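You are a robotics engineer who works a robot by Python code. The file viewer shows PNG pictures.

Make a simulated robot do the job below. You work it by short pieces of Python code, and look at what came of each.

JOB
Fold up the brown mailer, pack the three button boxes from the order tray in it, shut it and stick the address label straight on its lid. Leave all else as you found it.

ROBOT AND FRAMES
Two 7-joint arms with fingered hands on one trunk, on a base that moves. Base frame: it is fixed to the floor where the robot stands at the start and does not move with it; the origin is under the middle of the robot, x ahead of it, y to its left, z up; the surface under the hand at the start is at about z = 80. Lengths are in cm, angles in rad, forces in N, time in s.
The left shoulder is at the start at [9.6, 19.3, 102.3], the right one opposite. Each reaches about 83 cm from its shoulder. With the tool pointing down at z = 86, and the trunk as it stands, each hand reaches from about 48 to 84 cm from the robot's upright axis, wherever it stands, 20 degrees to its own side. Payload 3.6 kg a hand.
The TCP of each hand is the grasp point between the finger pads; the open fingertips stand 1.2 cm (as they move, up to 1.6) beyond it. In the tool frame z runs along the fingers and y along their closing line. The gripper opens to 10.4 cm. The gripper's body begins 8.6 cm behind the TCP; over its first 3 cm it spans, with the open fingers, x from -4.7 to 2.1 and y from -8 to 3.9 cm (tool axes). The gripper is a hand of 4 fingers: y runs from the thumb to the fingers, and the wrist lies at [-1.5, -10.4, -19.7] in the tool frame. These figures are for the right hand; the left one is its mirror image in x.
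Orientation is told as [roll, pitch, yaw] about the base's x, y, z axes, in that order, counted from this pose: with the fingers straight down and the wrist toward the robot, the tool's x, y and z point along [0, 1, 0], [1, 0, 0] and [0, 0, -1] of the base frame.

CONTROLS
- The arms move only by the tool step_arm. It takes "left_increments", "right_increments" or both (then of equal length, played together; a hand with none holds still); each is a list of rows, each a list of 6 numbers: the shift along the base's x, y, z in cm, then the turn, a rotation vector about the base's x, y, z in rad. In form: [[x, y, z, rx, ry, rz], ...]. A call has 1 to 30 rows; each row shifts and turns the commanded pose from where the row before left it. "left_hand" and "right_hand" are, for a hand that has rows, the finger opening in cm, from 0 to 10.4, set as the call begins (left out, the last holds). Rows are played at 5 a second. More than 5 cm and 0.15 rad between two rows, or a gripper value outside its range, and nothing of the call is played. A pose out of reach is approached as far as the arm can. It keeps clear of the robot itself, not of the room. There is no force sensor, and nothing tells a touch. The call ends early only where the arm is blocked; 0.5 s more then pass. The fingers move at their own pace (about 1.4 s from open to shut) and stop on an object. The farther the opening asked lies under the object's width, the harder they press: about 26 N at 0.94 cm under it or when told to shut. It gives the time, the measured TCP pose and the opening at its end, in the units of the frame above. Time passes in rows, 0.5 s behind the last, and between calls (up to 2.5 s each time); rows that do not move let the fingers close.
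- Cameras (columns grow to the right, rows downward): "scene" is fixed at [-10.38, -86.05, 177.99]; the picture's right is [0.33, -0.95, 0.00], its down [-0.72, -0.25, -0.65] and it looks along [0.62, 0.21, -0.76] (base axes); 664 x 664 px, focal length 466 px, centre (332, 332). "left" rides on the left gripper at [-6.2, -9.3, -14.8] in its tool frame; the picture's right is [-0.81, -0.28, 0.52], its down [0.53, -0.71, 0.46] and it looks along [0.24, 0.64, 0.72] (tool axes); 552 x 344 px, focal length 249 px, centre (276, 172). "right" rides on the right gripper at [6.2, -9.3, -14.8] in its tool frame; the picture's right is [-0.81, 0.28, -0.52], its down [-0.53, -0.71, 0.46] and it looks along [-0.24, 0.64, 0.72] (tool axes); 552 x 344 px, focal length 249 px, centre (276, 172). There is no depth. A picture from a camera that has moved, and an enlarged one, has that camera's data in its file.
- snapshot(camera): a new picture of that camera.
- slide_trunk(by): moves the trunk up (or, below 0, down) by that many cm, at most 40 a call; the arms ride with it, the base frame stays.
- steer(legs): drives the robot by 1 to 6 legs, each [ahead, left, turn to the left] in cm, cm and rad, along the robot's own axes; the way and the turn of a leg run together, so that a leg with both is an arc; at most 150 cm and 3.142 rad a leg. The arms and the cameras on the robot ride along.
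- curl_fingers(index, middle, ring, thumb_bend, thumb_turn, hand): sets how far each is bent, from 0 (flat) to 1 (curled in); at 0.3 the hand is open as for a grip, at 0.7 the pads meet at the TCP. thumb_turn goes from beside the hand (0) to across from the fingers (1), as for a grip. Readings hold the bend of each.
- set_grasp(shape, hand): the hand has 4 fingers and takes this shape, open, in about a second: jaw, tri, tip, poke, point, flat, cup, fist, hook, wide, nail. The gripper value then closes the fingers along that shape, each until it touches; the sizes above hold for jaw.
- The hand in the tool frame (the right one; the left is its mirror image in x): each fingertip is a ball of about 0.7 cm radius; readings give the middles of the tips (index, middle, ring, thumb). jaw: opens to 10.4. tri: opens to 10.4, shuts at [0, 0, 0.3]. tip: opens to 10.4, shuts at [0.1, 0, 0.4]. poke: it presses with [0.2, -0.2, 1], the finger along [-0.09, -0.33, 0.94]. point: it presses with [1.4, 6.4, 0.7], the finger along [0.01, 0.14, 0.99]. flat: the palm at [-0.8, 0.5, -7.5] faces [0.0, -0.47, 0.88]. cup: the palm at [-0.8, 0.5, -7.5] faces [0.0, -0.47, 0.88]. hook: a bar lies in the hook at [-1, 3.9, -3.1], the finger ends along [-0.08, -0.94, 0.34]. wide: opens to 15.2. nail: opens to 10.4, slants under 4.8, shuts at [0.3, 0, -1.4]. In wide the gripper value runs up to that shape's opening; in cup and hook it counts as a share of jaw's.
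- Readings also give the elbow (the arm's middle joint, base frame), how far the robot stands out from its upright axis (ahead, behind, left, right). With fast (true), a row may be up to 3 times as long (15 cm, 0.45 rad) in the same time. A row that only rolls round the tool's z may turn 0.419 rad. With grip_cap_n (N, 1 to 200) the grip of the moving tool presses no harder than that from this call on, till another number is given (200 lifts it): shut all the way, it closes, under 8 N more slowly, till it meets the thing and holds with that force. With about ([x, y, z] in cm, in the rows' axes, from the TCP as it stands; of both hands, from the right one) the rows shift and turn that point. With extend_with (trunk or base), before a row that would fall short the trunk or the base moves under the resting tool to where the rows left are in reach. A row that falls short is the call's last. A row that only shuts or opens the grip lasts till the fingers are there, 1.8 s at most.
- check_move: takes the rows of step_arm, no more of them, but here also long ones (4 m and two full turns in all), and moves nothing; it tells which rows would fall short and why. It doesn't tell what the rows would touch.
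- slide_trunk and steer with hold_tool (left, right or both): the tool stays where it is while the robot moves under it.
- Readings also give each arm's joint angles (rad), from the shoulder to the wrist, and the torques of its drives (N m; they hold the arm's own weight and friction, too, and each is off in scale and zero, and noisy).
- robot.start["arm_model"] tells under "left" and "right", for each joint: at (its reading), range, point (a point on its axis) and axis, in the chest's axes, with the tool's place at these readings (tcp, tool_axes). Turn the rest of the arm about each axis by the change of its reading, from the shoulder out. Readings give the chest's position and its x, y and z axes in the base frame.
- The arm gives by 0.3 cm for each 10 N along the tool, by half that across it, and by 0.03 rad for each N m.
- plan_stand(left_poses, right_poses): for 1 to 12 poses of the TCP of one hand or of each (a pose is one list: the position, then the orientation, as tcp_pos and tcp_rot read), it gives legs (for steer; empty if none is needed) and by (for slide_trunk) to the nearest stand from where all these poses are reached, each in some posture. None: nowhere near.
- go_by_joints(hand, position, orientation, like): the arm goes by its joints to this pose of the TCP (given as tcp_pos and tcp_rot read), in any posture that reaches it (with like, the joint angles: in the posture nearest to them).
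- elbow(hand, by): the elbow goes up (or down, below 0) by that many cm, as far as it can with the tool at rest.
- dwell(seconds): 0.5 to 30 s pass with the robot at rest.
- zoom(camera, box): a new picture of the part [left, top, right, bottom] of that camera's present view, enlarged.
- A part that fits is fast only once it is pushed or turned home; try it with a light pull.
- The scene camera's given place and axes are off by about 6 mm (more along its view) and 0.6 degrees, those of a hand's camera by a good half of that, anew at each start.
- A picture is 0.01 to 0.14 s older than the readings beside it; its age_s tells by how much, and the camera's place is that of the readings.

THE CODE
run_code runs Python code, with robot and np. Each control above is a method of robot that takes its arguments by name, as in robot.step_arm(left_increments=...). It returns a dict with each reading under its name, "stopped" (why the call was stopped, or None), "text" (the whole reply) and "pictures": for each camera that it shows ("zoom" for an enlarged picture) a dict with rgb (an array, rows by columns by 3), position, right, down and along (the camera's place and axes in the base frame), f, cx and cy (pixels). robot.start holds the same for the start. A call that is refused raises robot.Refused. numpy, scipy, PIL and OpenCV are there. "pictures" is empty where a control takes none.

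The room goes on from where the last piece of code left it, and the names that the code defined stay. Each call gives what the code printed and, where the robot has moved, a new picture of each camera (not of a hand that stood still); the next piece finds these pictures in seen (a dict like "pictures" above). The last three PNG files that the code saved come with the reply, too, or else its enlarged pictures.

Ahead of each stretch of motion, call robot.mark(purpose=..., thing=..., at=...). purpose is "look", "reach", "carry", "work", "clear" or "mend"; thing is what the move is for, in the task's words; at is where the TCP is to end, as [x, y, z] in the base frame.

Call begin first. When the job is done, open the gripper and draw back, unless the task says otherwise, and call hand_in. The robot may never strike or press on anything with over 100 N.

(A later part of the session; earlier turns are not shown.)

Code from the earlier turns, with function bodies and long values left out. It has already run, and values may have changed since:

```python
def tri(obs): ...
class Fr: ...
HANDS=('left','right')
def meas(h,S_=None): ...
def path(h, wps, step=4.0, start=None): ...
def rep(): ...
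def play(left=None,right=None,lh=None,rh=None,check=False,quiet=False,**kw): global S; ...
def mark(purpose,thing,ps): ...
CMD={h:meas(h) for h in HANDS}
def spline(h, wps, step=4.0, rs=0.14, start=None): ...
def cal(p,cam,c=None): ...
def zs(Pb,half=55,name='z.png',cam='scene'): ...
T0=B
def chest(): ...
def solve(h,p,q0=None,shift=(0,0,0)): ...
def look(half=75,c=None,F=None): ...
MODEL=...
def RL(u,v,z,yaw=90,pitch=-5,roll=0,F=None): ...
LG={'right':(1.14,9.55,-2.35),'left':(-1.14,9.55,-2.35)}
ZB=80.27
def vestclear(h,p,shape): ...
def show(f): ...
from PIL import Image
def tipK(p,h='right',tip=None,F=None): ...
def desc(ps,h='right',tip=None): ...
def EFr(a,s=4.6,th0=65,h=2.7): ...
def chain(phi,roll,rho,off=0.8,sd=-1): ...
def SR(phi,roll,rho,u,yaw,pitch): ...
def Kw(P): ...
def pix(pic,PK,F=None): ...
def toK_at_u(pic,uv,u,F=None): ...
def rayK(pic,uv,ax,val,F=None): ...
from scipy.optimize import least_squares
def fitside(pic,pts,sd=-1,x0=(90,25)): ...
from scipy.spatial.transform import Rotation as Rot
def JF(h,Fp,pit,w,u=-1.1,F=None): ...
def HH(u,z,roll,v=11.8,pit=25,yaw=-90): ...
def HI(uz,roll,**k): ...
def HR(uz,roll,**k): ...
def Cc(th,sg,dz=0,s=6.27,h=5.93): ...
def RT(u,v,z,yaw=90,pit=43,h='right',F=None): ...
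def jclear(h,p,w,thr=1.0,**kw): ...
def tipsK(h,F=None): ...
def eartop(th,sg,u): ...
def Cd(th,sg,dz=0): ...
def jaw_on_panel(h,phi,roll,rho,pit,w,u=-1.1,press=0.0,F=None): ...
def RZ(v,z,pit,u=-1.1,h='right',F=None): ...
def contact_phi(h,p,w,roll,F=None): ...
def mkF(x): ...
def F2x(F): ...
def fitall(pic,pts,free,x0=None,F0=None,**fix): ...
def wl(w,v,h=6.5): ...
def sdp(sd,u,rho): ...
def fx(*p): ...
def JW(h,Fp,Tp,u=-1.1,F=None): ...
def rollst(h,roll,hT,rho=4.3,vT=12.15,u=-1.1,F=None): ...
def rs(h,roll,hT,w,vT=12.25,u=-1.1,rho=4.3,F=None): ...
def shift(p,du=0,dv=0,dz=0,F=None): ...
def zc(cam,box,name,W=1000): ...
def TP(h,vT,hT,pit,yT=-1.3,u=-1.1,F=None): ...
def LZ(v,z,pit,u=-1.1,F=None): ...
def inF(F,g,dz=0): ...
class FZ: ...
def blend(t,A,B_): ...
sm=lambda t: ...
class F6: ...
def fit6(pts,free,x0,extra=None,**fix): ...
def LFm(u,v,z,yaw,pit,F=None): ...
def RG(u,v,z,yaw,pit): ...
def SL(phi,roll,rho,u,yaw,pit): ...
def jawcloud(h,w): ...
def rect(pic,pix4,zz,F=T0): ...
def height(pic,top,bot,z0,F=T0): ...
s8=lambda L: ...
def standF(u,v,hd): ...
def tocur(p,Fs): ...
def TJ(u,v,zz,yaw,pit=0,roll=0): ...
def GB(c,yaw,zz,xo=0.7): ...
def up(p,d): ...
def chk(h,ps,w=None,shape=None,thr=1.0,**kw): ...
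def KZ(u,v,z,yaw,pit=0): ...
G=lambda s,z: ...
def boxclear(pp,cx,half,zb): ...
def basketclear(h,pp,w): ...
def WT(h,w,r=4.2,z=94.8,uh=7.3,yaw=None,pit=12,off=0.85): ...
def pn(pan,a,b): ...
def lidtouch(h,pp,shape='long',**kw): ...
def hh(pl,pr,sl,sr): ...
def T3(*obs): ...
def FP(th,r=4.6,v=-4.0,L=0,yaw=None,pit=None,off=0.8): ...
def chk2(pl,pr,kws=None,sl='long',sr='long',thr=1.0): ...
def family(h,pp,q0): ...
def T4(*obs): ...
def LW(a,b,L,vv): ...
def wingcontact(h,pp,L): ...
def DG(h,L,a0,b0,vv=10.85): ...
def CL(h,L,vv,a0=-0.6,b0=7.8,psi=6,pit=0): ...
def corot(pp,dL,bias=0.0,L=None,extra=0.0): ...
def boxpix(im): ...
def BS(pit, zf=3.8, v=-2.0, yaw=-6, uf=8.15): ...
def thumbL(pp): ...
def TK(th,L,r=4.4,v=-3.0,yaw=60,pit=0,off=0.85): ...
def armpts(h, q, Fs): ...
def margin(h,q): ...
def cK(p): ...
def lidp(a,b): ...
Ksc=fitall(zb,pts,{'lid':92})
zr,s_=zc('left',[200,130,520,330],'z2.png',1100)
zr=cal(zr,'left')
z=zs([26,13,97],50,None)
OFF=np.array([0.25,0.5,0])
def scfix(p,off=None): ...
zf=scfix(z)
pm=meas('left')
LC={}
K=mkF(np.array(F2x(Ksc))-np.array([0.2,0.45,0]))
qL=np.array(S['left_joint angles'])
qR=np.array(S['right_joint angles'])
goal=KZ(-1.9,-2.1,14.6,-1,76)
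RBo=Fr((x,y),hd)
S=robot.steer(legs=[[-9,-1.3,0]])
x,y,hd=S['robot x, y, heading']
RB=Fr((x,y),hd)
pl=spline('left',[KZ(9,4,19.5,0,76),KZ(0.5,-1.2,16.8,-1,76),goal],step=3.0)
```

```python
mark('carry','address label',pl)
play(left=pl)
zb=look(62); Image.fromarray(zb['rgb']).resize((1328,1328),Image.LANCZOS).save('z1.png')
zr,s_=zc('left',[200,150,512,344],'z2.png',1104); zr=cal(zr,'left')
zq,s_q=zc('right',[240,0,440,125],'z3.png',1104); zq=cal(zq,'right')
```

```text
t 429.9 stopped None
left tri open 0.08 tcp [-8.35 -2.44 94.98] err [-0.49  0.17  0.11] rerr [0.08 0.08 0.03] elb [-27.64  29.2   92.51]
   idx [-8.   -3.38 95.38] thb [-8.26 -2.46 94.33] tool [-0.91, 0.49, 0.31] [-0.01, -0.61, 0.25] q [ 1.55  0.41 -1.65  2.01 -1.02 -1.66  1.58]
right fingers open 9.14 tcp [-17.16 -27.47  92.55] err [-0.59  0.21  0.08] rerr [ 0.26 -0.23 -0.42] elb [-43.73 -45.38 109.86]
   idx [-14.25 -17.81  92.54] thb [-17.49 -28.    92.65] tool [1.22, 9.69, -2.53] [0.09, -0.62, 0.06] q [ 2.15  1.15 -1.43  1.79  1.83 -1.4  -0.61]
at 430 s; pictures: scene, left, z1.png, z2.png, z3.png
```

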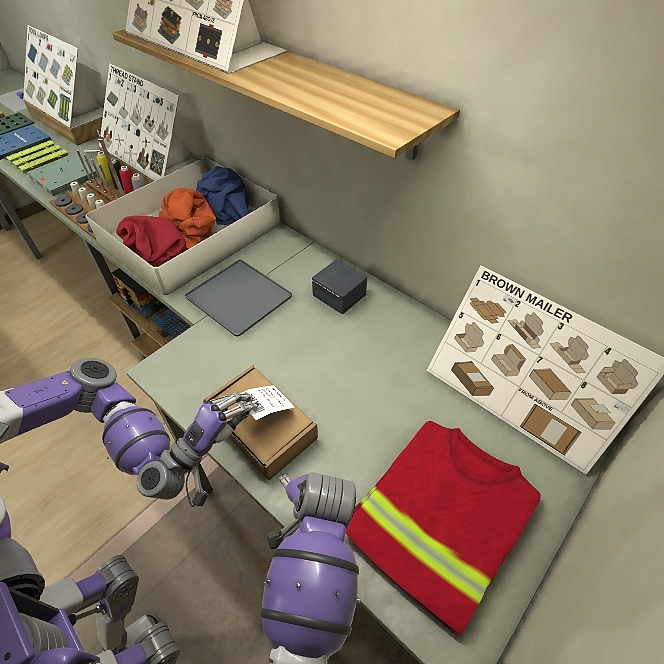

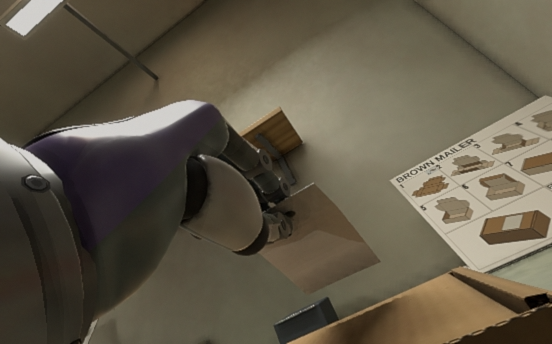

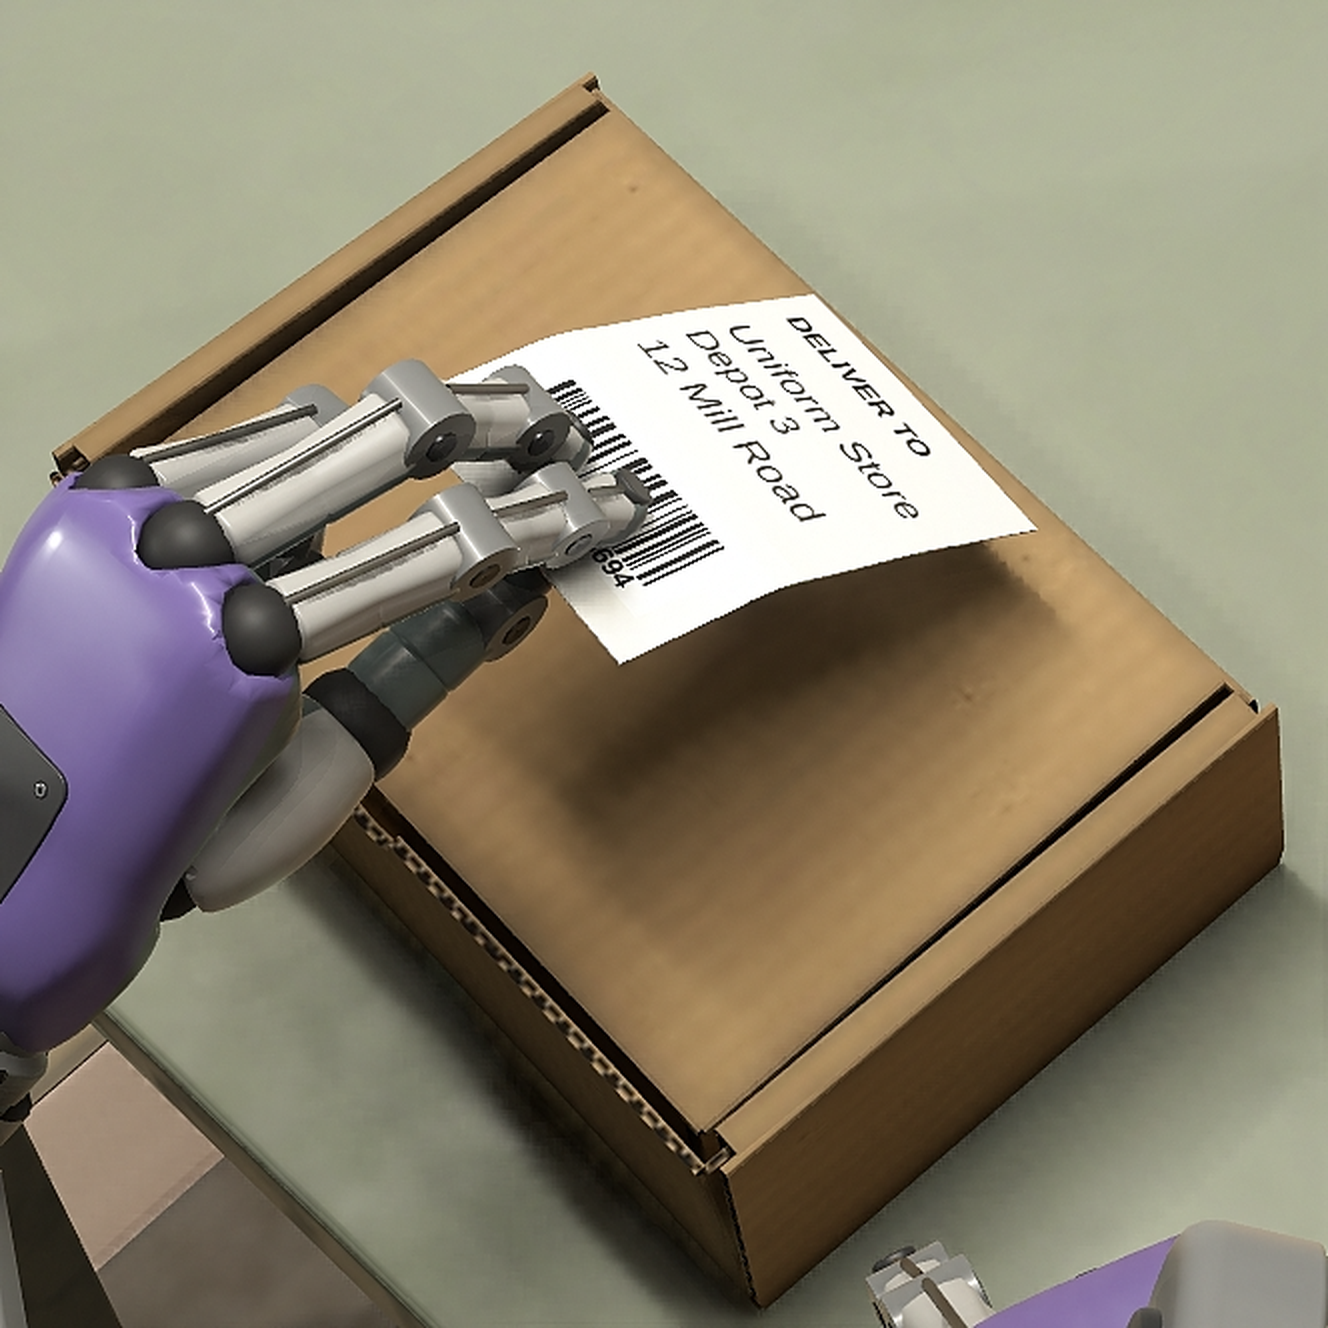

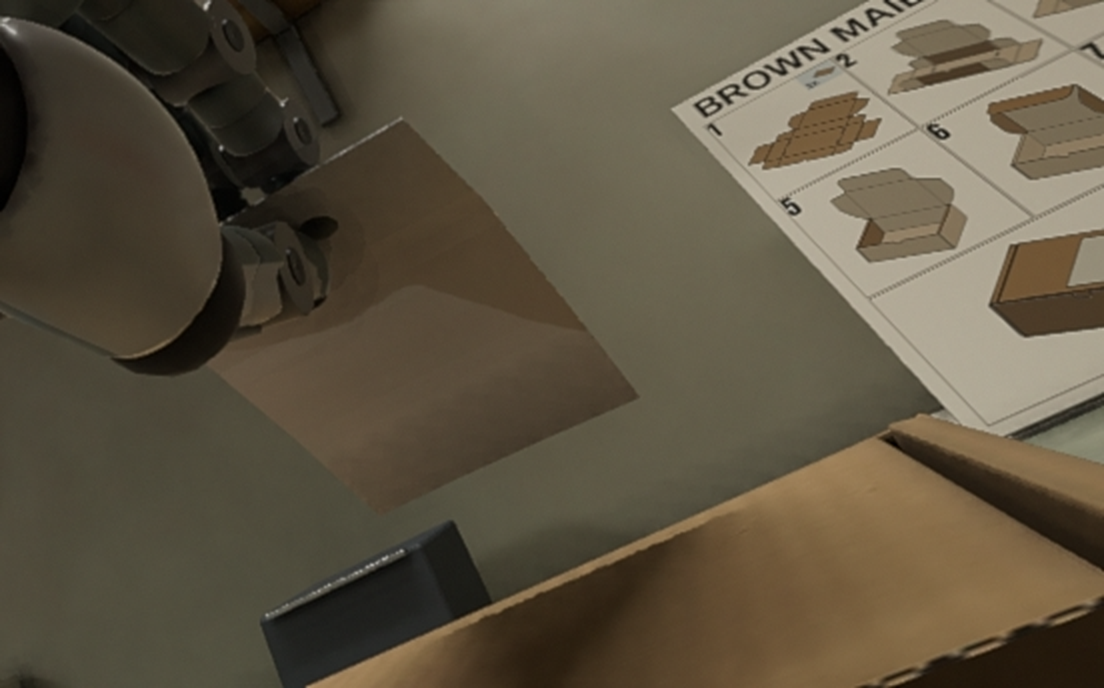

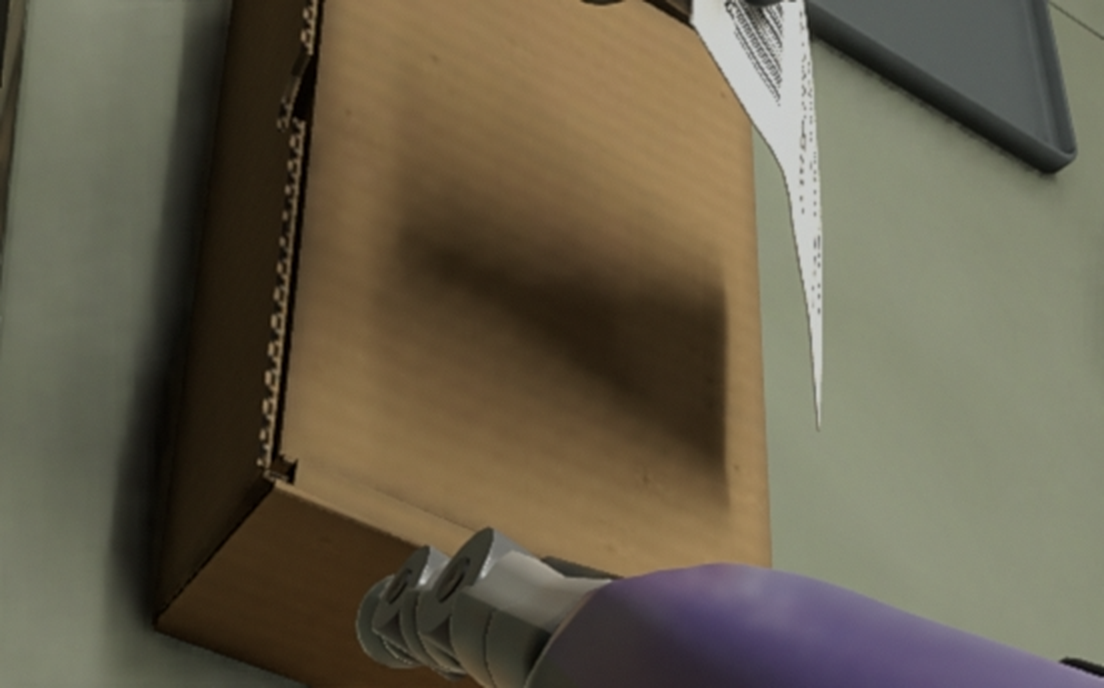

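```python
def camadj(p,d):
    q=dict(p); Rr=Rot.from_rotvec(np.radians(d[3:])).as_matrix()
    q['position']=np.array(p['position'])+T0.R@d[:3]
    for k in ('right','down','along'): q[k]=Rr@np.array(p[k])
    return q
def labpt(L,s,side):
    # s arc length from the front edge; side +1 left, -1 right
    u,v,z,yaw,roll,a0,a1,a2,L0,W,LT=L
    p=np.zeros(3); ss=np.linspace(0,s,60); mid=(ss[1:]+ss[:-1])/2
    ang=np.where(mid<L0,a0,a1+(a2-a1)*(mid-L0)/(LT-L0)); ds=s/59
    p=np.array([np.sum(np.cos(np.radians(ang)))*ds,side*W/2,-np.sum(np.sin(np.radians(ang)))*ds])
    return np.array([u,v,ZB+z])+Rot.from_euler('xz',[roll,yaw],degrees=True).as_matrix()@p
def linedist(c,F,A,Bp,uv):
    a=pix(c,A,F); b=pix(c,Bp,F); d=(b-a)/np.linalg.norm(b-a); w=np.array(uv)-a; return w[0]*d[1]-w[1]*d[0]
def res(x):
    F=mkF(x[:3]); hu,hv,hz,lid,lb=x[3:8]; L=x[8:19]; cl=camadj(zr,x[19:25]); cq=camadj(zq,x[25:31]); r=[]
    def add(c,P,uv,s,w=1): r.extend(w*(pix(c,P,F)-np.array(uv)/s))
    t=ZB+hz; lz=ZB+lb
    LBL=(hu-0.35,10.2,lz); LBR=(hu-0.35,-10.2,lz); LFR=(hu-0.35-13.75,-10.2,lz-13.75*np.sin(np.radians(lid)))
    for P,uv in [((-hu,hv,t),(54,455)),((hu,hv,t),(594,73)),((hu,-hv,t),(1276,704)),((-hu,-hv,t),(725,1173)),((-hu,-hv,ZB-.05),(760,1307)),((hu,-hv,ZB-.05),(1282,858))]: add(zb,P,uv,2)
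    for P,uv in [(LBL,(608,109)),(LBR,(1228,685)),(LFR,(701,1130))]: add(zb,P,uv,2,0.4)
    add(cl,(hu,-hv,t),(922,414),s_); add(cl,LBR,(876,437),s_,0.4)
    add(cq,(-hu,-hv,t),(273,483),s_q); add(cq,(-hu,-hv,ZB-.05),(155,626),s_q)
    for uv in [(306,688),(600,567),(870,438)]: r.append(linedist(cl,F,(hu-.1,-10,lz),(hu-.1,10,lz),np.array(uv)/s_))
    for uv in [(750,125),(771,565)]: r.append(linedist(cq,F,(hu-.1,-10,lz),(hu-.1,10,lz),np.array(uv)/s_q))
    LT=L[10]; L0=L[8]
    for s,sd,uv,w in [(0,-1,(620,664),1),(L0,-1,(778,590),.4),(LT,-1,(1037,531),1),(LT,1,(814,294),1),(L0,1,(566,333),.4)]: add(zb,labpt(L,s,sd),uv,2,w)
    for s,sd,uv,w in [(0,-1,(402,118),1),(L0,-1,(490,205),.2),(LT,-1,(638,397),1),(LT,1,(385,514),1)]: add(cl,labpt(L,s,sd),uv,s_,w)
    r.append(linedist(cl,F,labpt(L,0,-1),labpt(L,0,1),np.array((222,222))/s_))
    r.append(linedist(zb,F,labpt(L,0,-1),labpt(L,0,1),np.array((546,570))/2))
    for s,sd,uv,w in [(0,-1,(691,22),1),(L0,-1,(782,170),.3),(LT,-1,(819,431),1)]: add(cq,labpt(L,s,sd),uv,s_q,w)
    r+=list(x[19:22]/0.6)+list(x[22:25]/0.3)+list(x[25:28]/0.6)+list(x[28:31]/0.3)+[(L[9]-7.62)/0.05,(LT-11.45)/0.1,(hu-7.27)/.1,(hv-11.4)/.1,(hz-6.6)/.1,(lb-6.6)/.1]
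    return np.array(r)
x0=np.r_[F2x(Ksc),7.27,11.4,6.6,2,6.6, -4,-2,15,0,0,17,35,45,3.6,7.62,11.45,np.zeros(12)]
so=least_squares(res,x0); xx=so.x; cov=np.linalg.inv(so.jac.T@so.jac); sd=np.sqrt(np.diag(cov))
print('mailer',np.round(xx[:8],2)); print('label u v z yaw roll a0 a1 a2 L0 W LT',np.round(xx[8:19],2),np.round(sd[8:19],2)); print('cams',np.round(xx[19:],2)); print(np.round(so.fun,1))
L=xx[8:19]
for n,s,sd_ in [('FR',0,-1),('FL',0,1),('BR',L[10],-1),('BL',L[10],1)]: print(n,np.round(labpt(L,s,sd_)-[0,0,ZB],2))
print('tcp in K',np.round(K.l(meas('left')[0])-[0,0,ZB],2))
```

```text
mailer [-5.51 -0.12 -3.69  7.28 11.4   6.48  2.33  6.43]
label u v z yaw roll a0 a1 a2 L0 W LT [-3.87 -2.12 15.3  -3.14  1.58 20.09 19.55 54.35  3.86  7.58 11.45] [0.04 0.05 0.08 0.27 0.33 1.21 8.89 8.57 0.08 0.04 0.1 ]
cams [-0.03  0.49  0.07  0.22 -0.2   0.35  0.06  0.23 -0.04  0.25  0.1   0.05]
[ 1.  -0.4 -0.7  0.2 -1.   0.8 -0.5 -0.6  0.3  1.9  0.5 -0.3  1.1  1.  -1.2 -0.9  1.2 -0.3 -0.7  0.5 -0.4  0.8  1.3  0.1 -1.6  0.1 -1.4  2.9 -1.4  0.6  0.8  0.3 -1.3
  0.9 -0.7 -0.  -0.6  1.2 -0.1 -1.6  0.2 -0.1 -0.9 -0.1 -0.   1.8 -0.4 -1.8 -0.5 -1.2 -1.5  0.2  0.2  0.   0.7 -1.5 -0.7 -0.   0.8  0.1  0.7 -0.7  1.2  0.1  0.4 -0.1
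  0.8  0.3  0.2 -0.8  0.   0.1  0.  -1.2 -1.7]
FR [-4.07 -5.9  15.19]
FL [-3.66  1.66 15.4 ]
BR [ 5.52 -6.27  9.38]
BL [5.93 1.29 9.58]
tcp in K [-2.4  -1.96 14.71]
at 430 s; pictures: none, as the robot has not moved
```

```python
Ks=mkF(xx[:3])
for n,uv,v_ in [('IP',(515,627),-2.9),('prox',(415,660),-2.1),('MCPring',(358,715),-2.2),('thenar',(290,800),-2.5)]:
    print(n,rayK(zb,np.array(uv)/2,1,v_,F=Ks)-[-2.27,0,ZB+14.71])
c0=CMD['left']
Rfix=K.R@Rot.from_euler('xz',[-1.6,3.1],degrees=True).as_matrix()@K.R.T
c1=(c0[0]+K.R@np.array([0.1,0.12,-2.1]),Rfix@c0[1])
pl=path('left',[c1],step=0.8)
mark('carry','address label',pl)
play(left=pl)
zb=look(62); Image.fromarray(zb['rgb']).resize((1328,1328),Image.LANCZOS).save('z1.png')
zr,s_=zc('left',[200,150,512,344],'z2.png',1104); zr=cal(zr,'left')
zq,s_q=zc('right',[240,0,440,125],'z3.png',1104); zq=cal(zq,'right')
```

```text
IP [-2.32 -2.9  -1.29]
prox [-4.13 -2.1  -1.34]
MCPring [-5.59 -2.2  -1.53]
thenar [-7.5  -2.5  -2.01]
t 431.0 stopped None
left tri open 0.23 tcp [-8.08 -2.47 93.14] err [-0.32  0.02  0.37] rerr [-0.05  0.08 -0.11] elb [-28.05  28.38  91.43]
   idx [-7.68 -3.19 93.53] thb [-8.01 -2.4  92.51] tool [-0.72, 0.46, 0.31] [0.09, -0.59, 0.21] q [ 1.52  0.37 -1.66  1.94 -1.06 -1.71  1.62]
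right fingers open 9.14 tcp [-17.16 -27.47  92.55] err [-0.59  0.21  0.08] rerr [ 0.26 -0.23 -0.42] elb [-43.73 -45.38 109.86]
   idx [-14.25 -17.81  92.54] thb [-17.49 -28.    92.65] tool [1.22, 9.69, -2.53] [0.09, -0.62, 0.06] q [ 2.16  1.15 -1.43  1.79  1.83 -1.4  -0.61]
at 431 s; pictures: scene, left, z1.png, z2.png, z3.png
```

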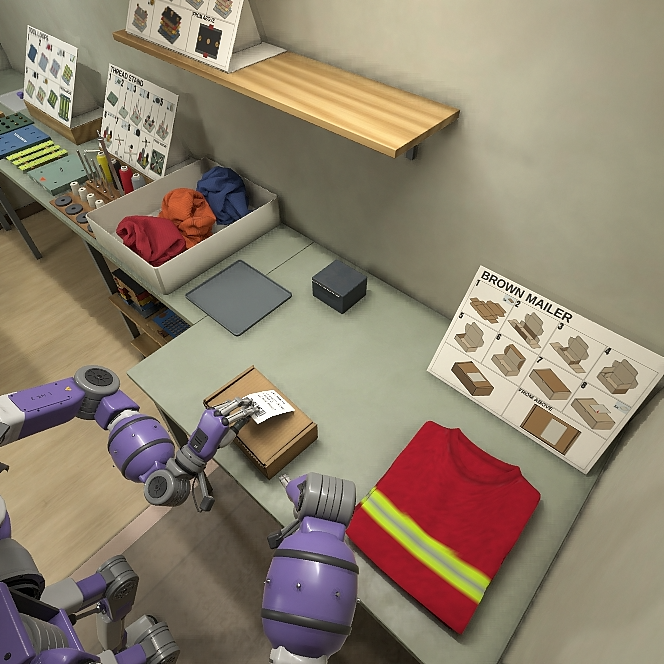

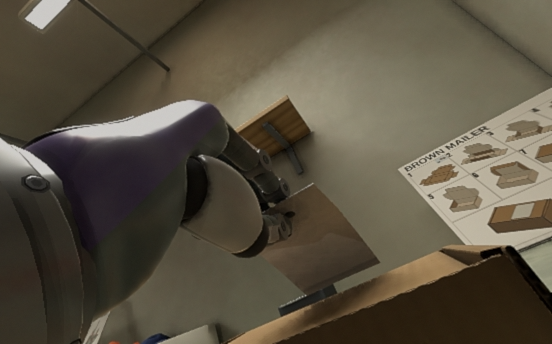

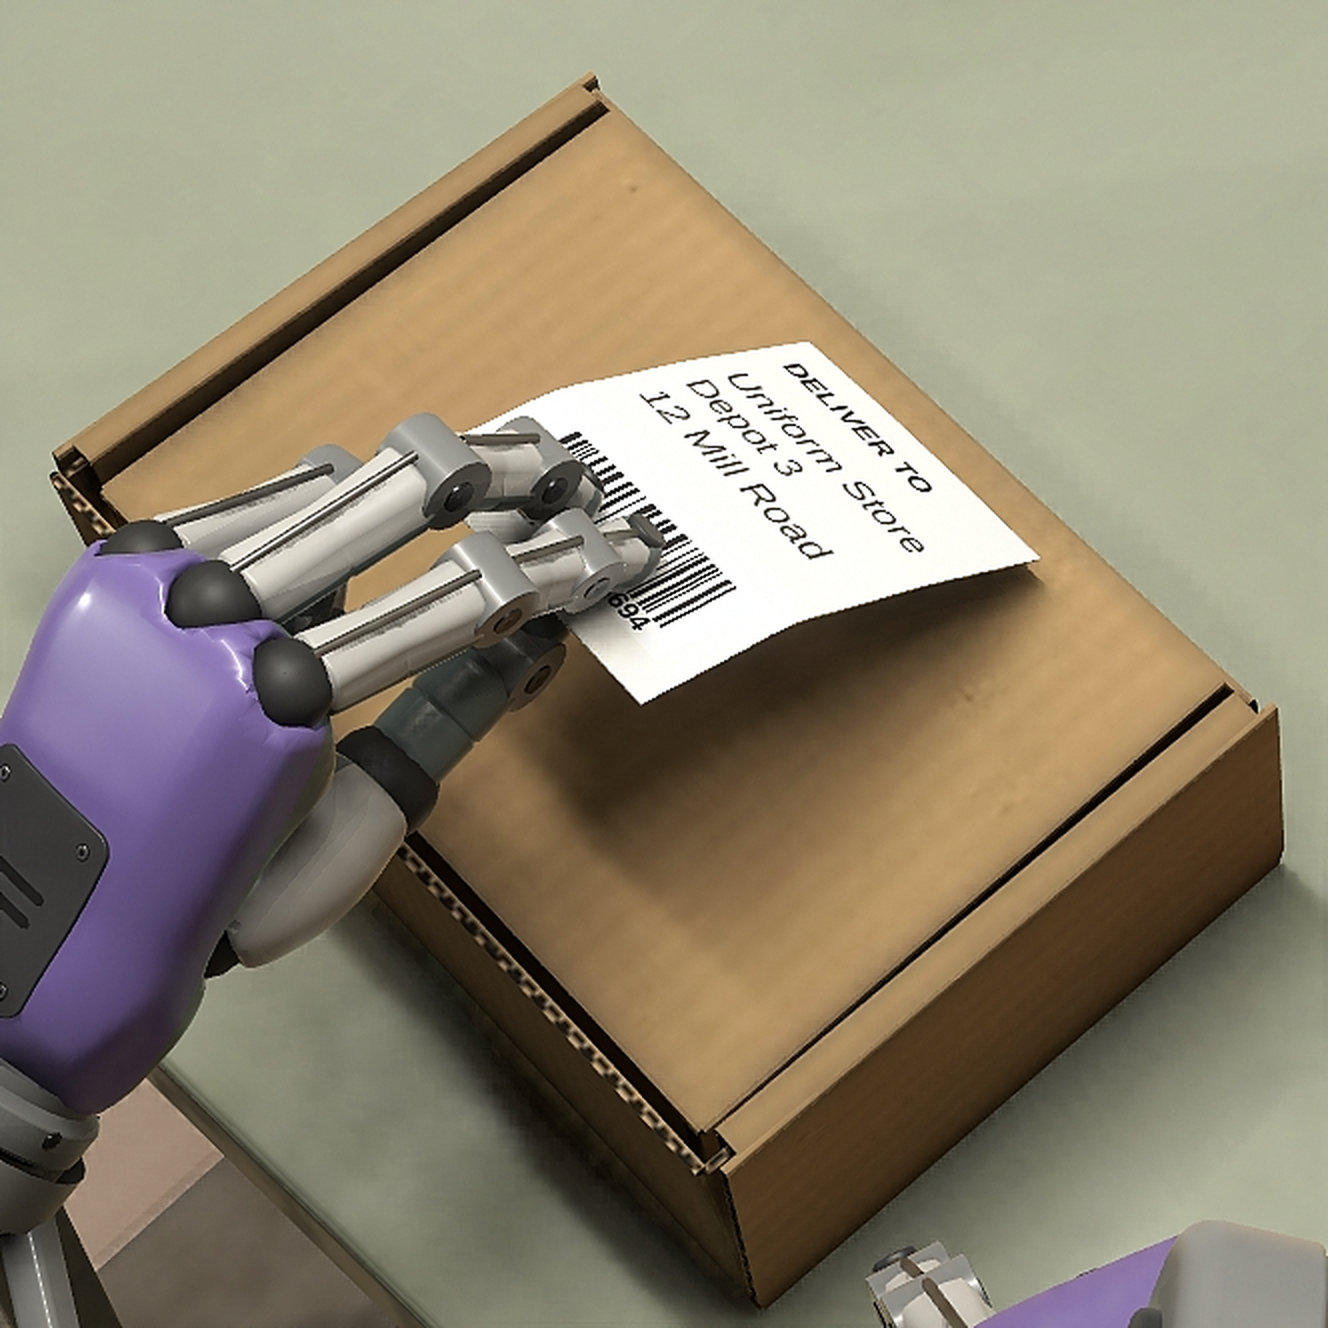

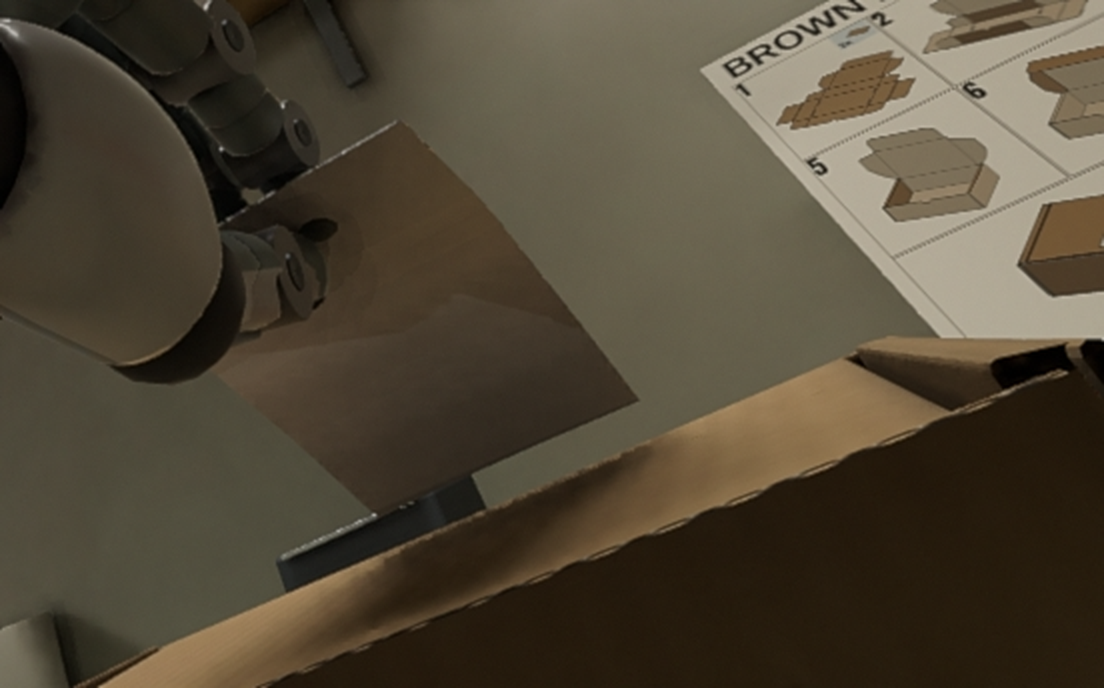

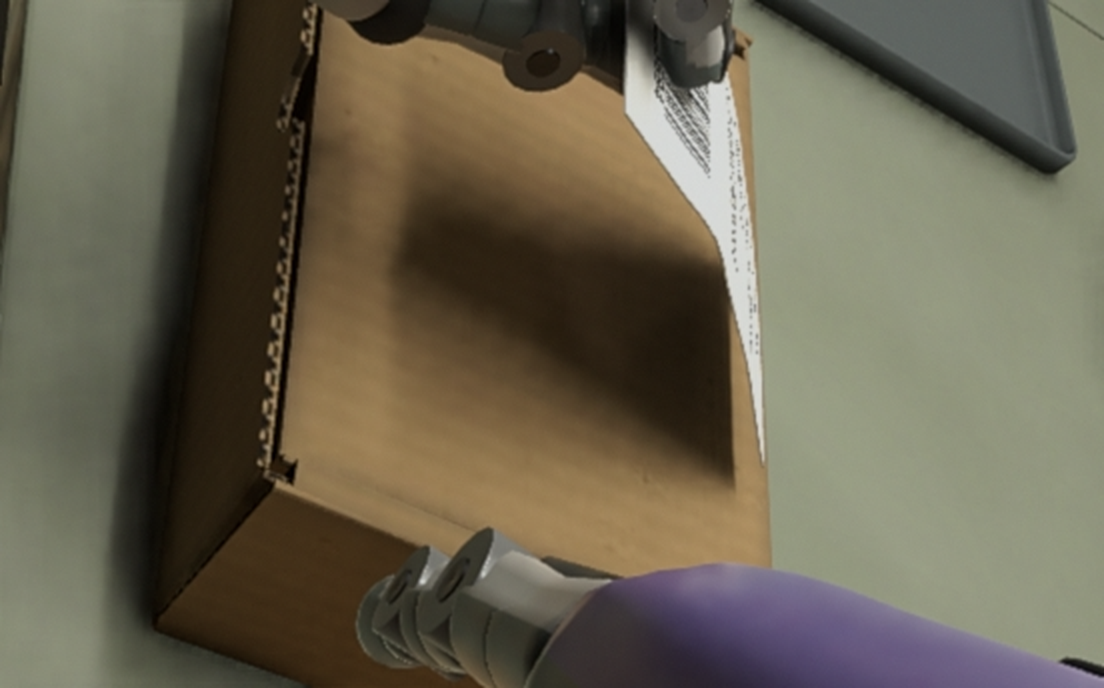

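```python
def res2(x):
    F=mkF(x[:3]); hu,hv,hz,lid,lb=x[3:8]; L=x[8:19]; cl=camadj(zr,x[19:25]); cq=camadj(zq,x[25:31]); r=[]
    def add(c,P,uv,s,w=1): r.extend(w*(pix(c,P,F)-np.array(uv)/s))
    t=ZB+hz; lz=ZB+lb
    LBL=(hu-0.35,10.2,lz); LBR=(hu-0.35,-10.2,lz); LFR=(hu-0.35-13.75,-10.2,lz-13.75*np.sin(np.radians(lid)))
    for P,uv in [((-hu,hv,t),(54,455)),((hu,hv,t),(594,73)),((hu,-hv,t),(1276,704)),((-hu,-hv,t),(725,1173)),((-hu,-hv,ZB-.05),(760,1307)),((hu,-hv,ZB-.05),(1282,858))]: add(zb,P,uv,2)
    for P,uv in [(LBL,(608,109)),(LBR,(1228,685)),(LFR,(701,1130))]: add(zb,P,uv,2,0.4)
    add(cl,(hu,-hv,t),(888,337),s_); add(cl,LBR,(843,358),s_,0.4); add(cl,(-hu,-hv,t),(1090,339),s_,0.3)
    add(cq,(-hu,-hv,t),(273,483),s_q); add(cq,(-hu,-hv,ZB-.05),(155,626),s_q); add(cq,(hu,hv,t),(748,33),s_q,0.5)
    for uv in [(160,648),(490,507),(843,358)]: r.append(linedist(cl,F,(hu-.1,-10,lz),(hu-.1,10,lz),np.array(uv)/s_))
    for uv in [(750,125),(771,565)]: r.append(linedist(cq,F,(hu-.1,-10,lz),(hu-.1,10,lz),np.array(uv)/s_q))
    LT=L[10]; L0=L[8]
    for s,sd,uv,w in [(0,-1,(641,704),1),(L0,-1,(795,623),.4),(LT,-1,(1041,559),1),(LT,1,(807,341),1),(L0,1,(570,385),.4)]: add(zb,labpt(L,s,sd),uv,2,w)
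    for s,sd,uv,w in [(0,-1,(398,121),1),(L0,-1,(488,208),.2),(LT,-1,(638,400),1),(LT,1,(379,517),1)]: add(cl,labpt(L,s,sd),uv,s_,w)
    r.append(linedist(cl,F,labpt(L,0,-1),labpt(L,0,1),np.array((222,222))/s_))
    r.append(linedist(zb,F,labpt(L,0,-1),labpt(L,0,1),np.array((566,618))/2))
    r.append(linedist(cq,F,labpt(L,0,-1),labpt(L,0,1),np.array((627,0))/s_q))
    for s,sd,uv,w in [(0,-1,(626,111),1),(L0,-1,(716,238),.3),(LT,-1,(763,466),1)]: add(cq,labpt(L,s,sd),uv,s_q,w)
    r+=list(x[19:22]/0.6)+list(x[22:25]/0.3)+list(x[25:28]/0.6)+list(x[28:31]/0.3)+[(L[9]-7.62)/0.05,(LT-11.45)/0.1,(hu-7.27)/.1,(hv-11.4)/.1,(hz-6.6)/.1,(lb-6.6)/.1]
    return np.array(r)
so=least_squares(res2,xx); x2=so.x; sd=np.sqrt(np.diag(np.linalg.inv(so.jac.T@so.jac)))
print('mailer',np.round(x2[:8],2)); print('label u v z yaw roll a0 a1 a2 L0 W LT',np.round(x2[8:19],2),np.round(sd[8:19],2)); print('cams',np.round(x2[19:],2)); print(np.round(so.fun,1))
L=x2[8:19]
for n,s,sd_ in [('FR',0,-1),('FL',0,1),('BR',L[10],-1),('BL',L[10],1)]: print(n,np.round(labpt(L,s,sd_)-[0,0,ZB],2))
print('tcp in K',np.round(K.l(meas('left')[0])-[0,0,ZB],2))
Ks=mkF(x2[:3])
for n,uv,v_ in [('IP',(543,62),-2.9),('MCPring low',(395,42),-3.0)]:
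    print(n,rayK(camadj(zq,x2[25:31]),np.array(uv)/s_q,1,v_,F=Ks)-[0,0,ZB])
```

```text
mailer [-5.51 -0.12 -3.66  7.28 11.4   6.48  2.39  6.45]
label u v z yaw roll a0 a1 a2 L0 W LT [-3.75 -1.97 13.19 -0.38 -0.11 20.05 18.81 55.23  3.92  7.61 11.45] [0.03 0.04 0.06 0.25 0.31 1.24 8.32 8.13 0.08 0.04 0.1 ]
cams [-0.07  0.47  0.08  0.06 -0.08  0.21  0.01  0.29 -0.04  0.17  0.09 -0.09]
[ 0.9 -0.2 -0.9  0.3 -1.1  0.7 -0.4 -0.7  0.4  1.9  0.4 -0.3  0.9  0.9 -1.2 -1.   1.2 -0.3 -0.  -0.  -0.8  0.4 -0.2  0.5  1.4 -0.1 -1.7 -0.1  0.5  0.5 -0.1 -0.4  0.1
  0.6  1.   0.5 -1.7  0.7 -0.5 -0.2 -0.1  1.6 -0.4 -1.4  0.3  0.  -1.1 -0.   0.1  0.6 -0.1 -1.1 -0.4 -1.  -1.5 -0.5  0.2  0.3  0.3  0.7 -1.5 -0.7 -0.1  0.8  0.1  0.2
 -0.3  0.7  0.   0.5 -0.1  0.6  0.3 -0.3 -0.2  0.   0.1 -0.  -1.2 -1.5]
FR [-3.77 -5.77 13.2 ]
FL [-3.72  1.84 13.19]
BR [ 5.82 -5.85  7.4 ]
BL [5.87 1.76 7.38]
tcp in K [-2.12 -1.98 12.87]
IP [-4.4  -2.9  11.45]
MCPring low [-7.33 -3.   10.36]
at 431 s; pictures: none, as the robot has not moved
```

```python
c0=CMD['left']
Rf=K.R@Rot.from_euler('z',0.35,degrees=True).as_matrix()@K.R.T@c0[1]
rel=[(0,0,-0.5),(-0.02,0,-1.0),(-0.4,0,-1.6),(-0.68,0,-2.15),(-0.9,0,-2.65),(-1.07,0,-3.1)]
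pl=[(c0[0]+K.R@np.array(d),Rf) for d in rel]
print([np.round(K.l(p[0])-[0,0,ZB],2) for p in pl[-1:]])
mark('carry','address label',pl)
play(left=pl)
print('tcp in K',np.round(K.l(meas('left')[0])-[0,0,ZB],2),tipsK('left'))
zb=look(62); Image.fromarray(zb['rgb']).resize((1328,1328),Image.LANCZOS).save('z1.png')
zr,s_=zc('left',[200,150,512,344],'z2.png',1104); zr=cal(zr,'left')
zq,s_q=zc('right',[240,0,440,125],'z3.png',1104); zq=cal(zq,'right')
```

```text
[array([-2.87, -1.98,  9.4 ])]
t 432.7 stopped None
left tri open 0.23 tcp [-9.11 -2.37 89.75] err [-0.29  0.06  0.08] rerr [-0.01  0.14  0.05] elb [-30.02  27.8   89.03]
   idx [-8.71 -3.08 90.14] thb [-9.05 -2.3  89.12] tool [-0.72, 0.46, 0.31] [0.09, -0.59, 0.21] q [ 1.42  0.36 -1.66  1.88 -1.15 -1.7   1.65]
right fingers open 9.14 tcp [-17.15 -27.47  92.56] err [-0.58  0.22  0.09] rerr [ 0.26 -0.23 -0.42] elb [-43.73 -45.38 109.86]
   idx [-14.24 -17.81  92.55] thb [-17.48 -28.    92.66] tool [1.22, 9.69, -2.53] [0.09, -0.62, 0.06] q [ 2.16  1.15 -1.43  1.79  1.83 -1.4  -0.61]
tcp in K [-3.16 -1.94  9.48] [[-2.72, -2.63, 9.87], [-2.69, -0.91, 10.0], [-9.79, 0.31, 10.66], [-3.1, -1.86, 8.85]]
at 433 s; pictures: scene, left, z1.png, z2.png, z3.png
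```

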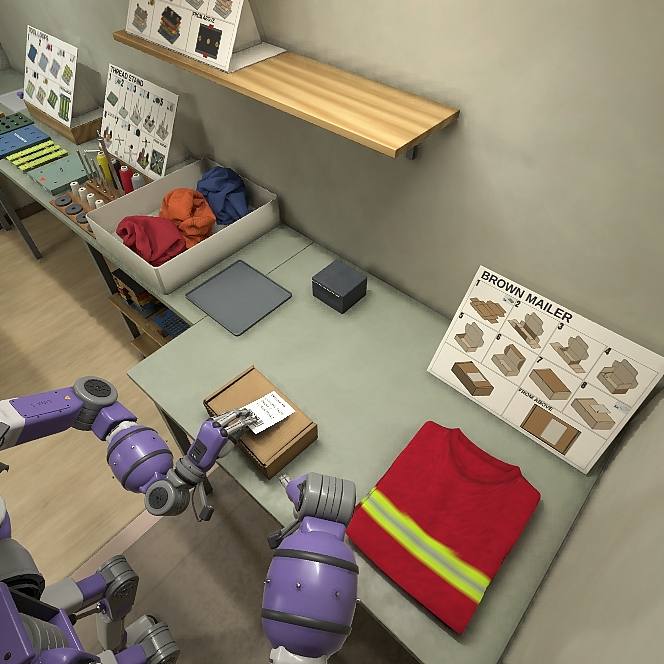

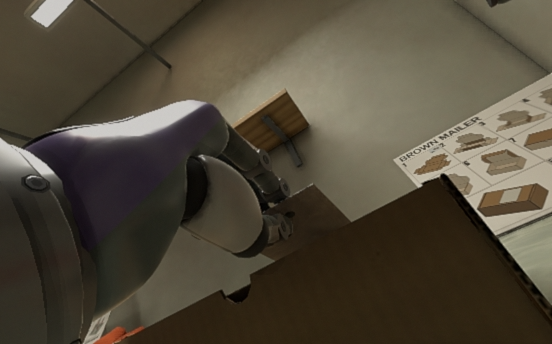

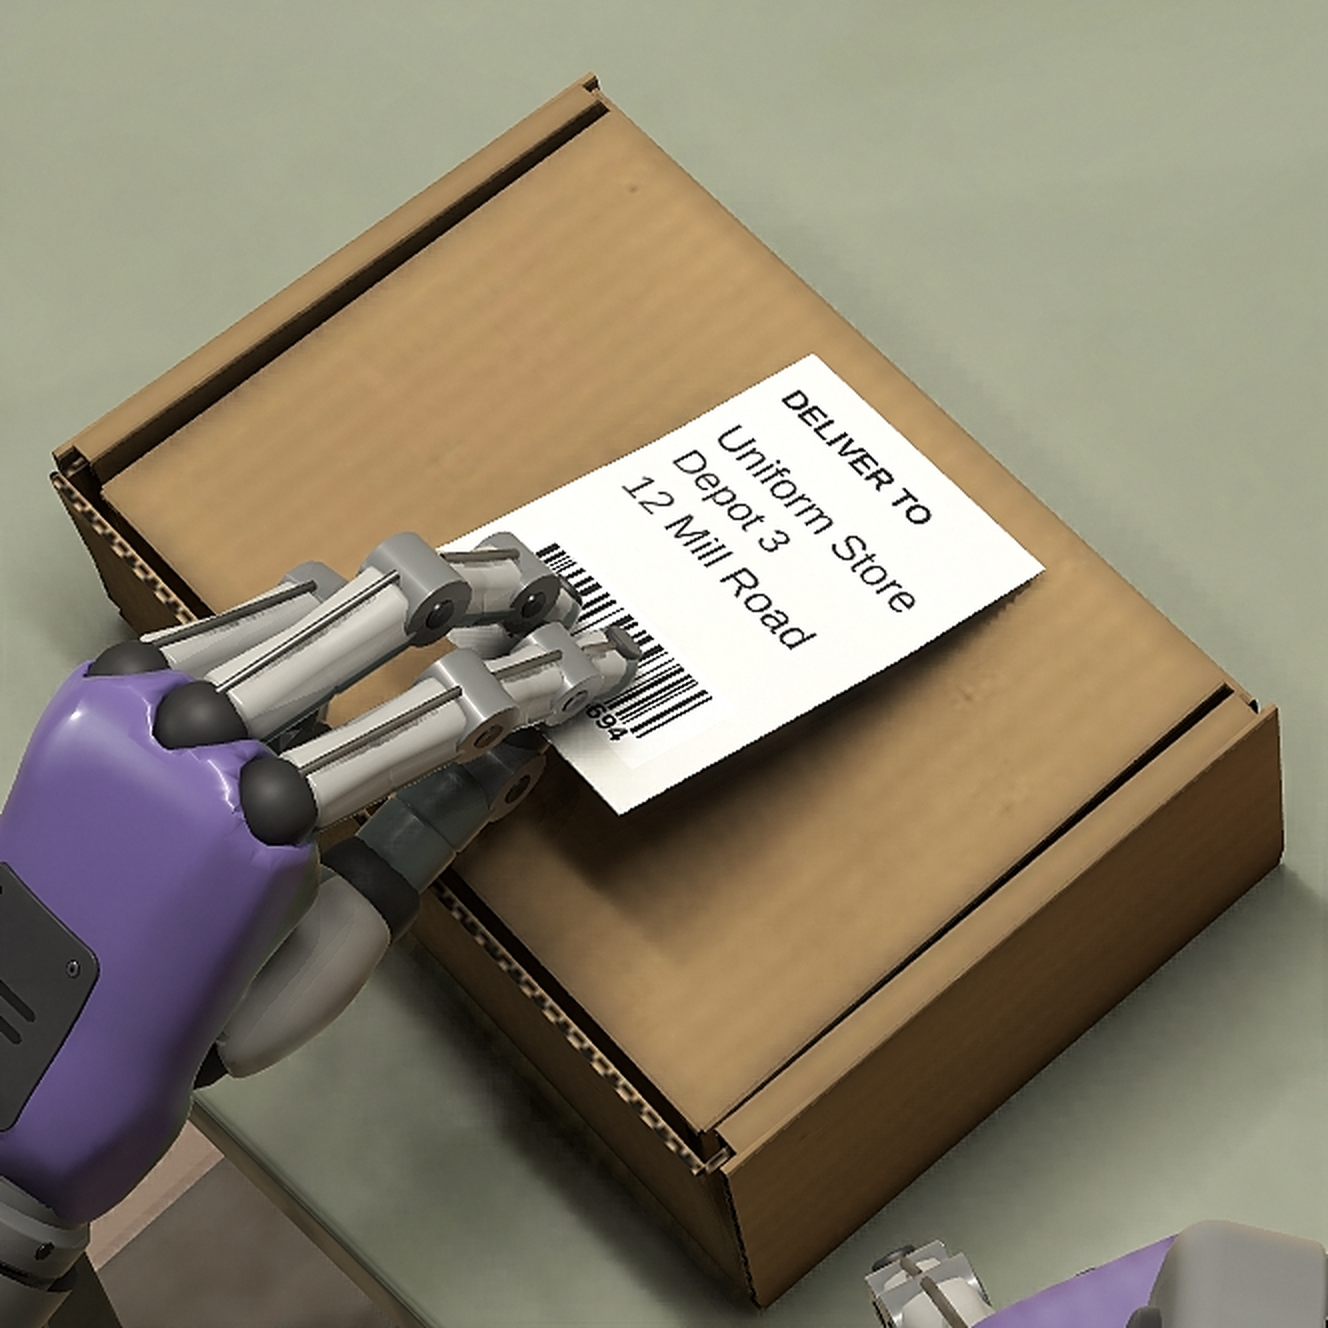

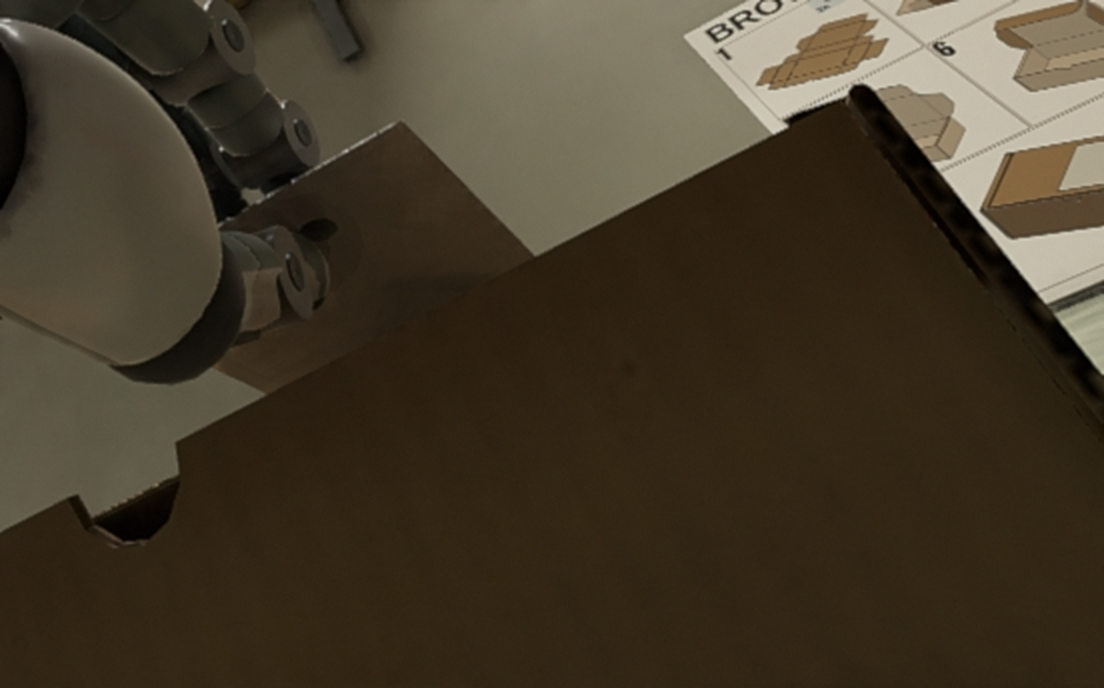

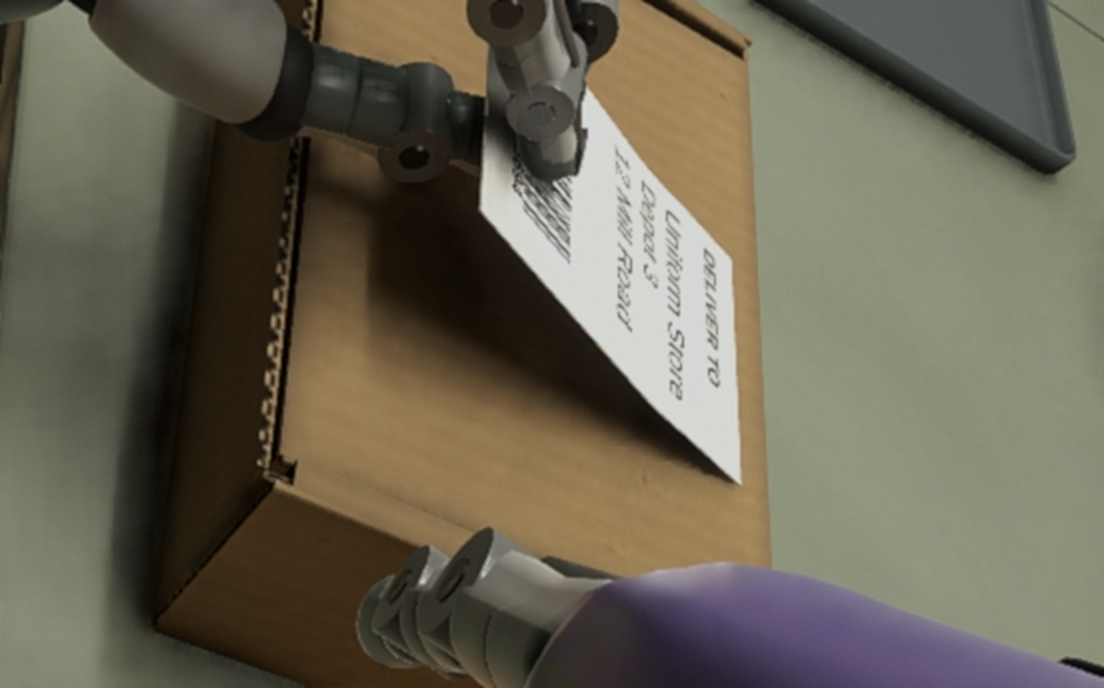

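```python
cq=camadj(zq,x2[25:31])
def tk(obs):
    X,e=tri(obs); return np.round(Ks.l(X)-[0,0,ZB],2),np.round(e,2)
print('BR',tk([(zb,1045/2,568/2),(cq,741/s_q,484/s_q)]))
print('BL',tk([(zb,812/2,353/2),(cq,732/s_q,262/s_q)]))
print('FR',tk([(zb,620/2,815/2),(cq,480/s_q,210/s_q)]))
for zz in (6.45,6.55): print(zz,rayK(zb,(1045/2,568/2),2,ZB+zz,F=Ks),rayK(zb,(812/2,353/2),2,ZB+zz,F=Ks),'|',rayK(cq,(741/s_q,484/s_q),2,ZB+zz,F=Ks),rayK(cq,(732/s_q,262/s_q),2,ZB+zz,F=Ks))
# right finger offset: robot frame vs fitted mailer frame
print('tips in Ks',tipsK('left',Ks),tipsK('right',Ks),'CMD tip',np.round(tipK(CMD['right'],'right',LG['right']),2),tipsK('right')[0])
```

```text
BR (array([ 6.07, -5.69,  6.53]), array([0.05, 0.05]))
BL (array([6.09, 1.93, 6.48]), array([0.11, 0.11]))
FR (array([-4.8 , -5.73,  9.97]), array([0.01, 0.01]))
6.45 [ 6.07 -5.61 86.72] [ 6.02  2.03 86.72] | [ 6.19 -5.64 86.72] [ 6.2   1.89 86.72]
6.55 [ 6.04 -5.66 86.82] [ 5.98  1.97 86.82] | [ 6.08 -5.75 86.82] [ 6.09  1.74 86.82]
tips in Ks [[-3.0, -3.16, 9.87], [-2.99, -1.44, 10.0], [-10.08, -0.24, 10.66], [-3.39, -2.4, 8.85]] [[-7.58, -18.21, 12.28], [-8.81, -27.6, 17.98], [-7.29, -28.23, 18.64], [-10.16, -28.58, 12.39]] CMD tip [ -6.8  -18.03  92.27] [-7.33, -17.66, 12.28]
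at 433 s; pictures: none, as the robot has not moved
```

```python
CMD['right']=(CMD['right'][0]+T0.R@np.array([-0.5,0.18,0]),CMD['right'][1])
CMD['left']=(CMD['left'][0]+T0.R@np.array([-0.3,0.06,0]),CMD['left'][1])
YW,PT=76,-25
pr=spline('right',[RL(-0.5,-12,ZB+12,73,-20),RL(4.2,-3.6,ZB+10.3,YW,PT),RL(4.4,-1.9,ZB+7.8,YW,PT)],step=3.0)
pr+=path('right',[RL(4.4,-1.9,ZB+6.0,YW,PT)],step=0.6,start=pr[-1]); pr+=[pr[-1]]
MODEL['jaw']=jawcloud('left',0.5)
chk2([CMD['left']],pr,sl='jaw',sr='lt')
r=play(right=pr,check=True)
```

```text
0 [ -3.  -3. 100.] 0.0 88 {'f': (-0.8, 37), 'lid': (-0.8, 38), 'flap': (-0.5, 38)} | [ -5. -16.  92.] 0.0 110 {} 11.7
1 [ -3.  -3. 100.] 0.0 88 {'f': (-0.8, 37), 'lid': (-0.8, 38), 'flap': (-0.5, 38)} | [ -3. -15.  92.] 0.0 110 {} 10.1
2 [ -3.  -3. 100.] 0.0 88 {'f': (-0.8, 37), 'lid': (-0.8, 38), 'flap': (-0.5, 38)} | [ -1. -13.  92.] 0.0 110 {} 8.6
3 [ -3.  -3. 100.] 0.0 88 {'f': (-0.8, 37), 'lid': (-0.8, 38), 'flap': (-0.5, 38)} | [  1. -11.  92.] 0.0 111 {} 7.2
4 [ -3.  -3. 100.] 0.0 88 {'f': (-0.8, 37), 'lid': (-0.8, 38), 'flap': (-0.5, 38)} | [ 2. -8. 92.] 0.0 111 {} 5.9
5 [ -3.  -3. 100.] 0.0 88 {'f': (-0.8, 37), 'lid': (-0.8, 38), 'flap': (-0.5, 38)} | [ 4. -6. 91.] 0.0 111 {} 5.4
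6 [ -3.  -3. 100.] 0.0 88 {'f': (-0.8, 37), 'lid': (-0.8, 38), 'flap': (-0.5, 38)} | [ 4. -3. 91.] 0.0 111 {} 5.4
7 [ -3.  -3. 100.] 0.0 88 {'f': (-0.8, 37), 'lid': (-0.8, 38), 'flap': (-0.5, 38)} | [ 4. -2. 88.] 0.0 110 {'lid': (0.4, 49)} 5.2
8 [ -3.  -3. 100.] 0.0 88 {'f': (-0.8, 37), 'lid': (-0.8, 38), 'flap': (-0.5, 38)} | [ 4. -2. 87.] 0.0 110 {'lid': (-0.2, 49)} 5.1
9 [ -3.  -3. 100.] 0.0 88 {'f': (-0.8, 37), 'lid': (-0.8, 38), 'flap': (-0.5, 38)} | [ 4. -2. 87.] 0.0 109 {'lid': (-0.8, 49)} 5.1
10 [ -3.  -3. 100.] 0.0 88 {'f': (-0.8, 37), 'lid': (-0.8, 38), 'flap': (-0.5, 38)} | [ 4. -2. 86.] 0.0 109 {'lid': (-0.8, 48)} 5.2
11 [ -3.  -3. 100.] 0.0 88 {'f': (-0.8, 37), 'lid': (-0.8, 38), 'flap': (-0.5, 38)} | [ 4. -2. 86.] 0.0 109 {'lid': (-0.8, 48)} 5.2
[ 1.42  0.36 -1.66  1.88 -1.15 -1.7   1.65] [ 2.15  0.39 -1.54  1.1   1.68 -1.44 -0.65]
12 rows: every row is in reach
right fingertips at the last pose, as now bent (base frame): [[38.7, -55.7, 86.4], [35.0, -63.1, 93.7], [36.3, -64.1, 94.3], [32.7, -64.2, 88.3]]
at 433 s; pictures: scene
```

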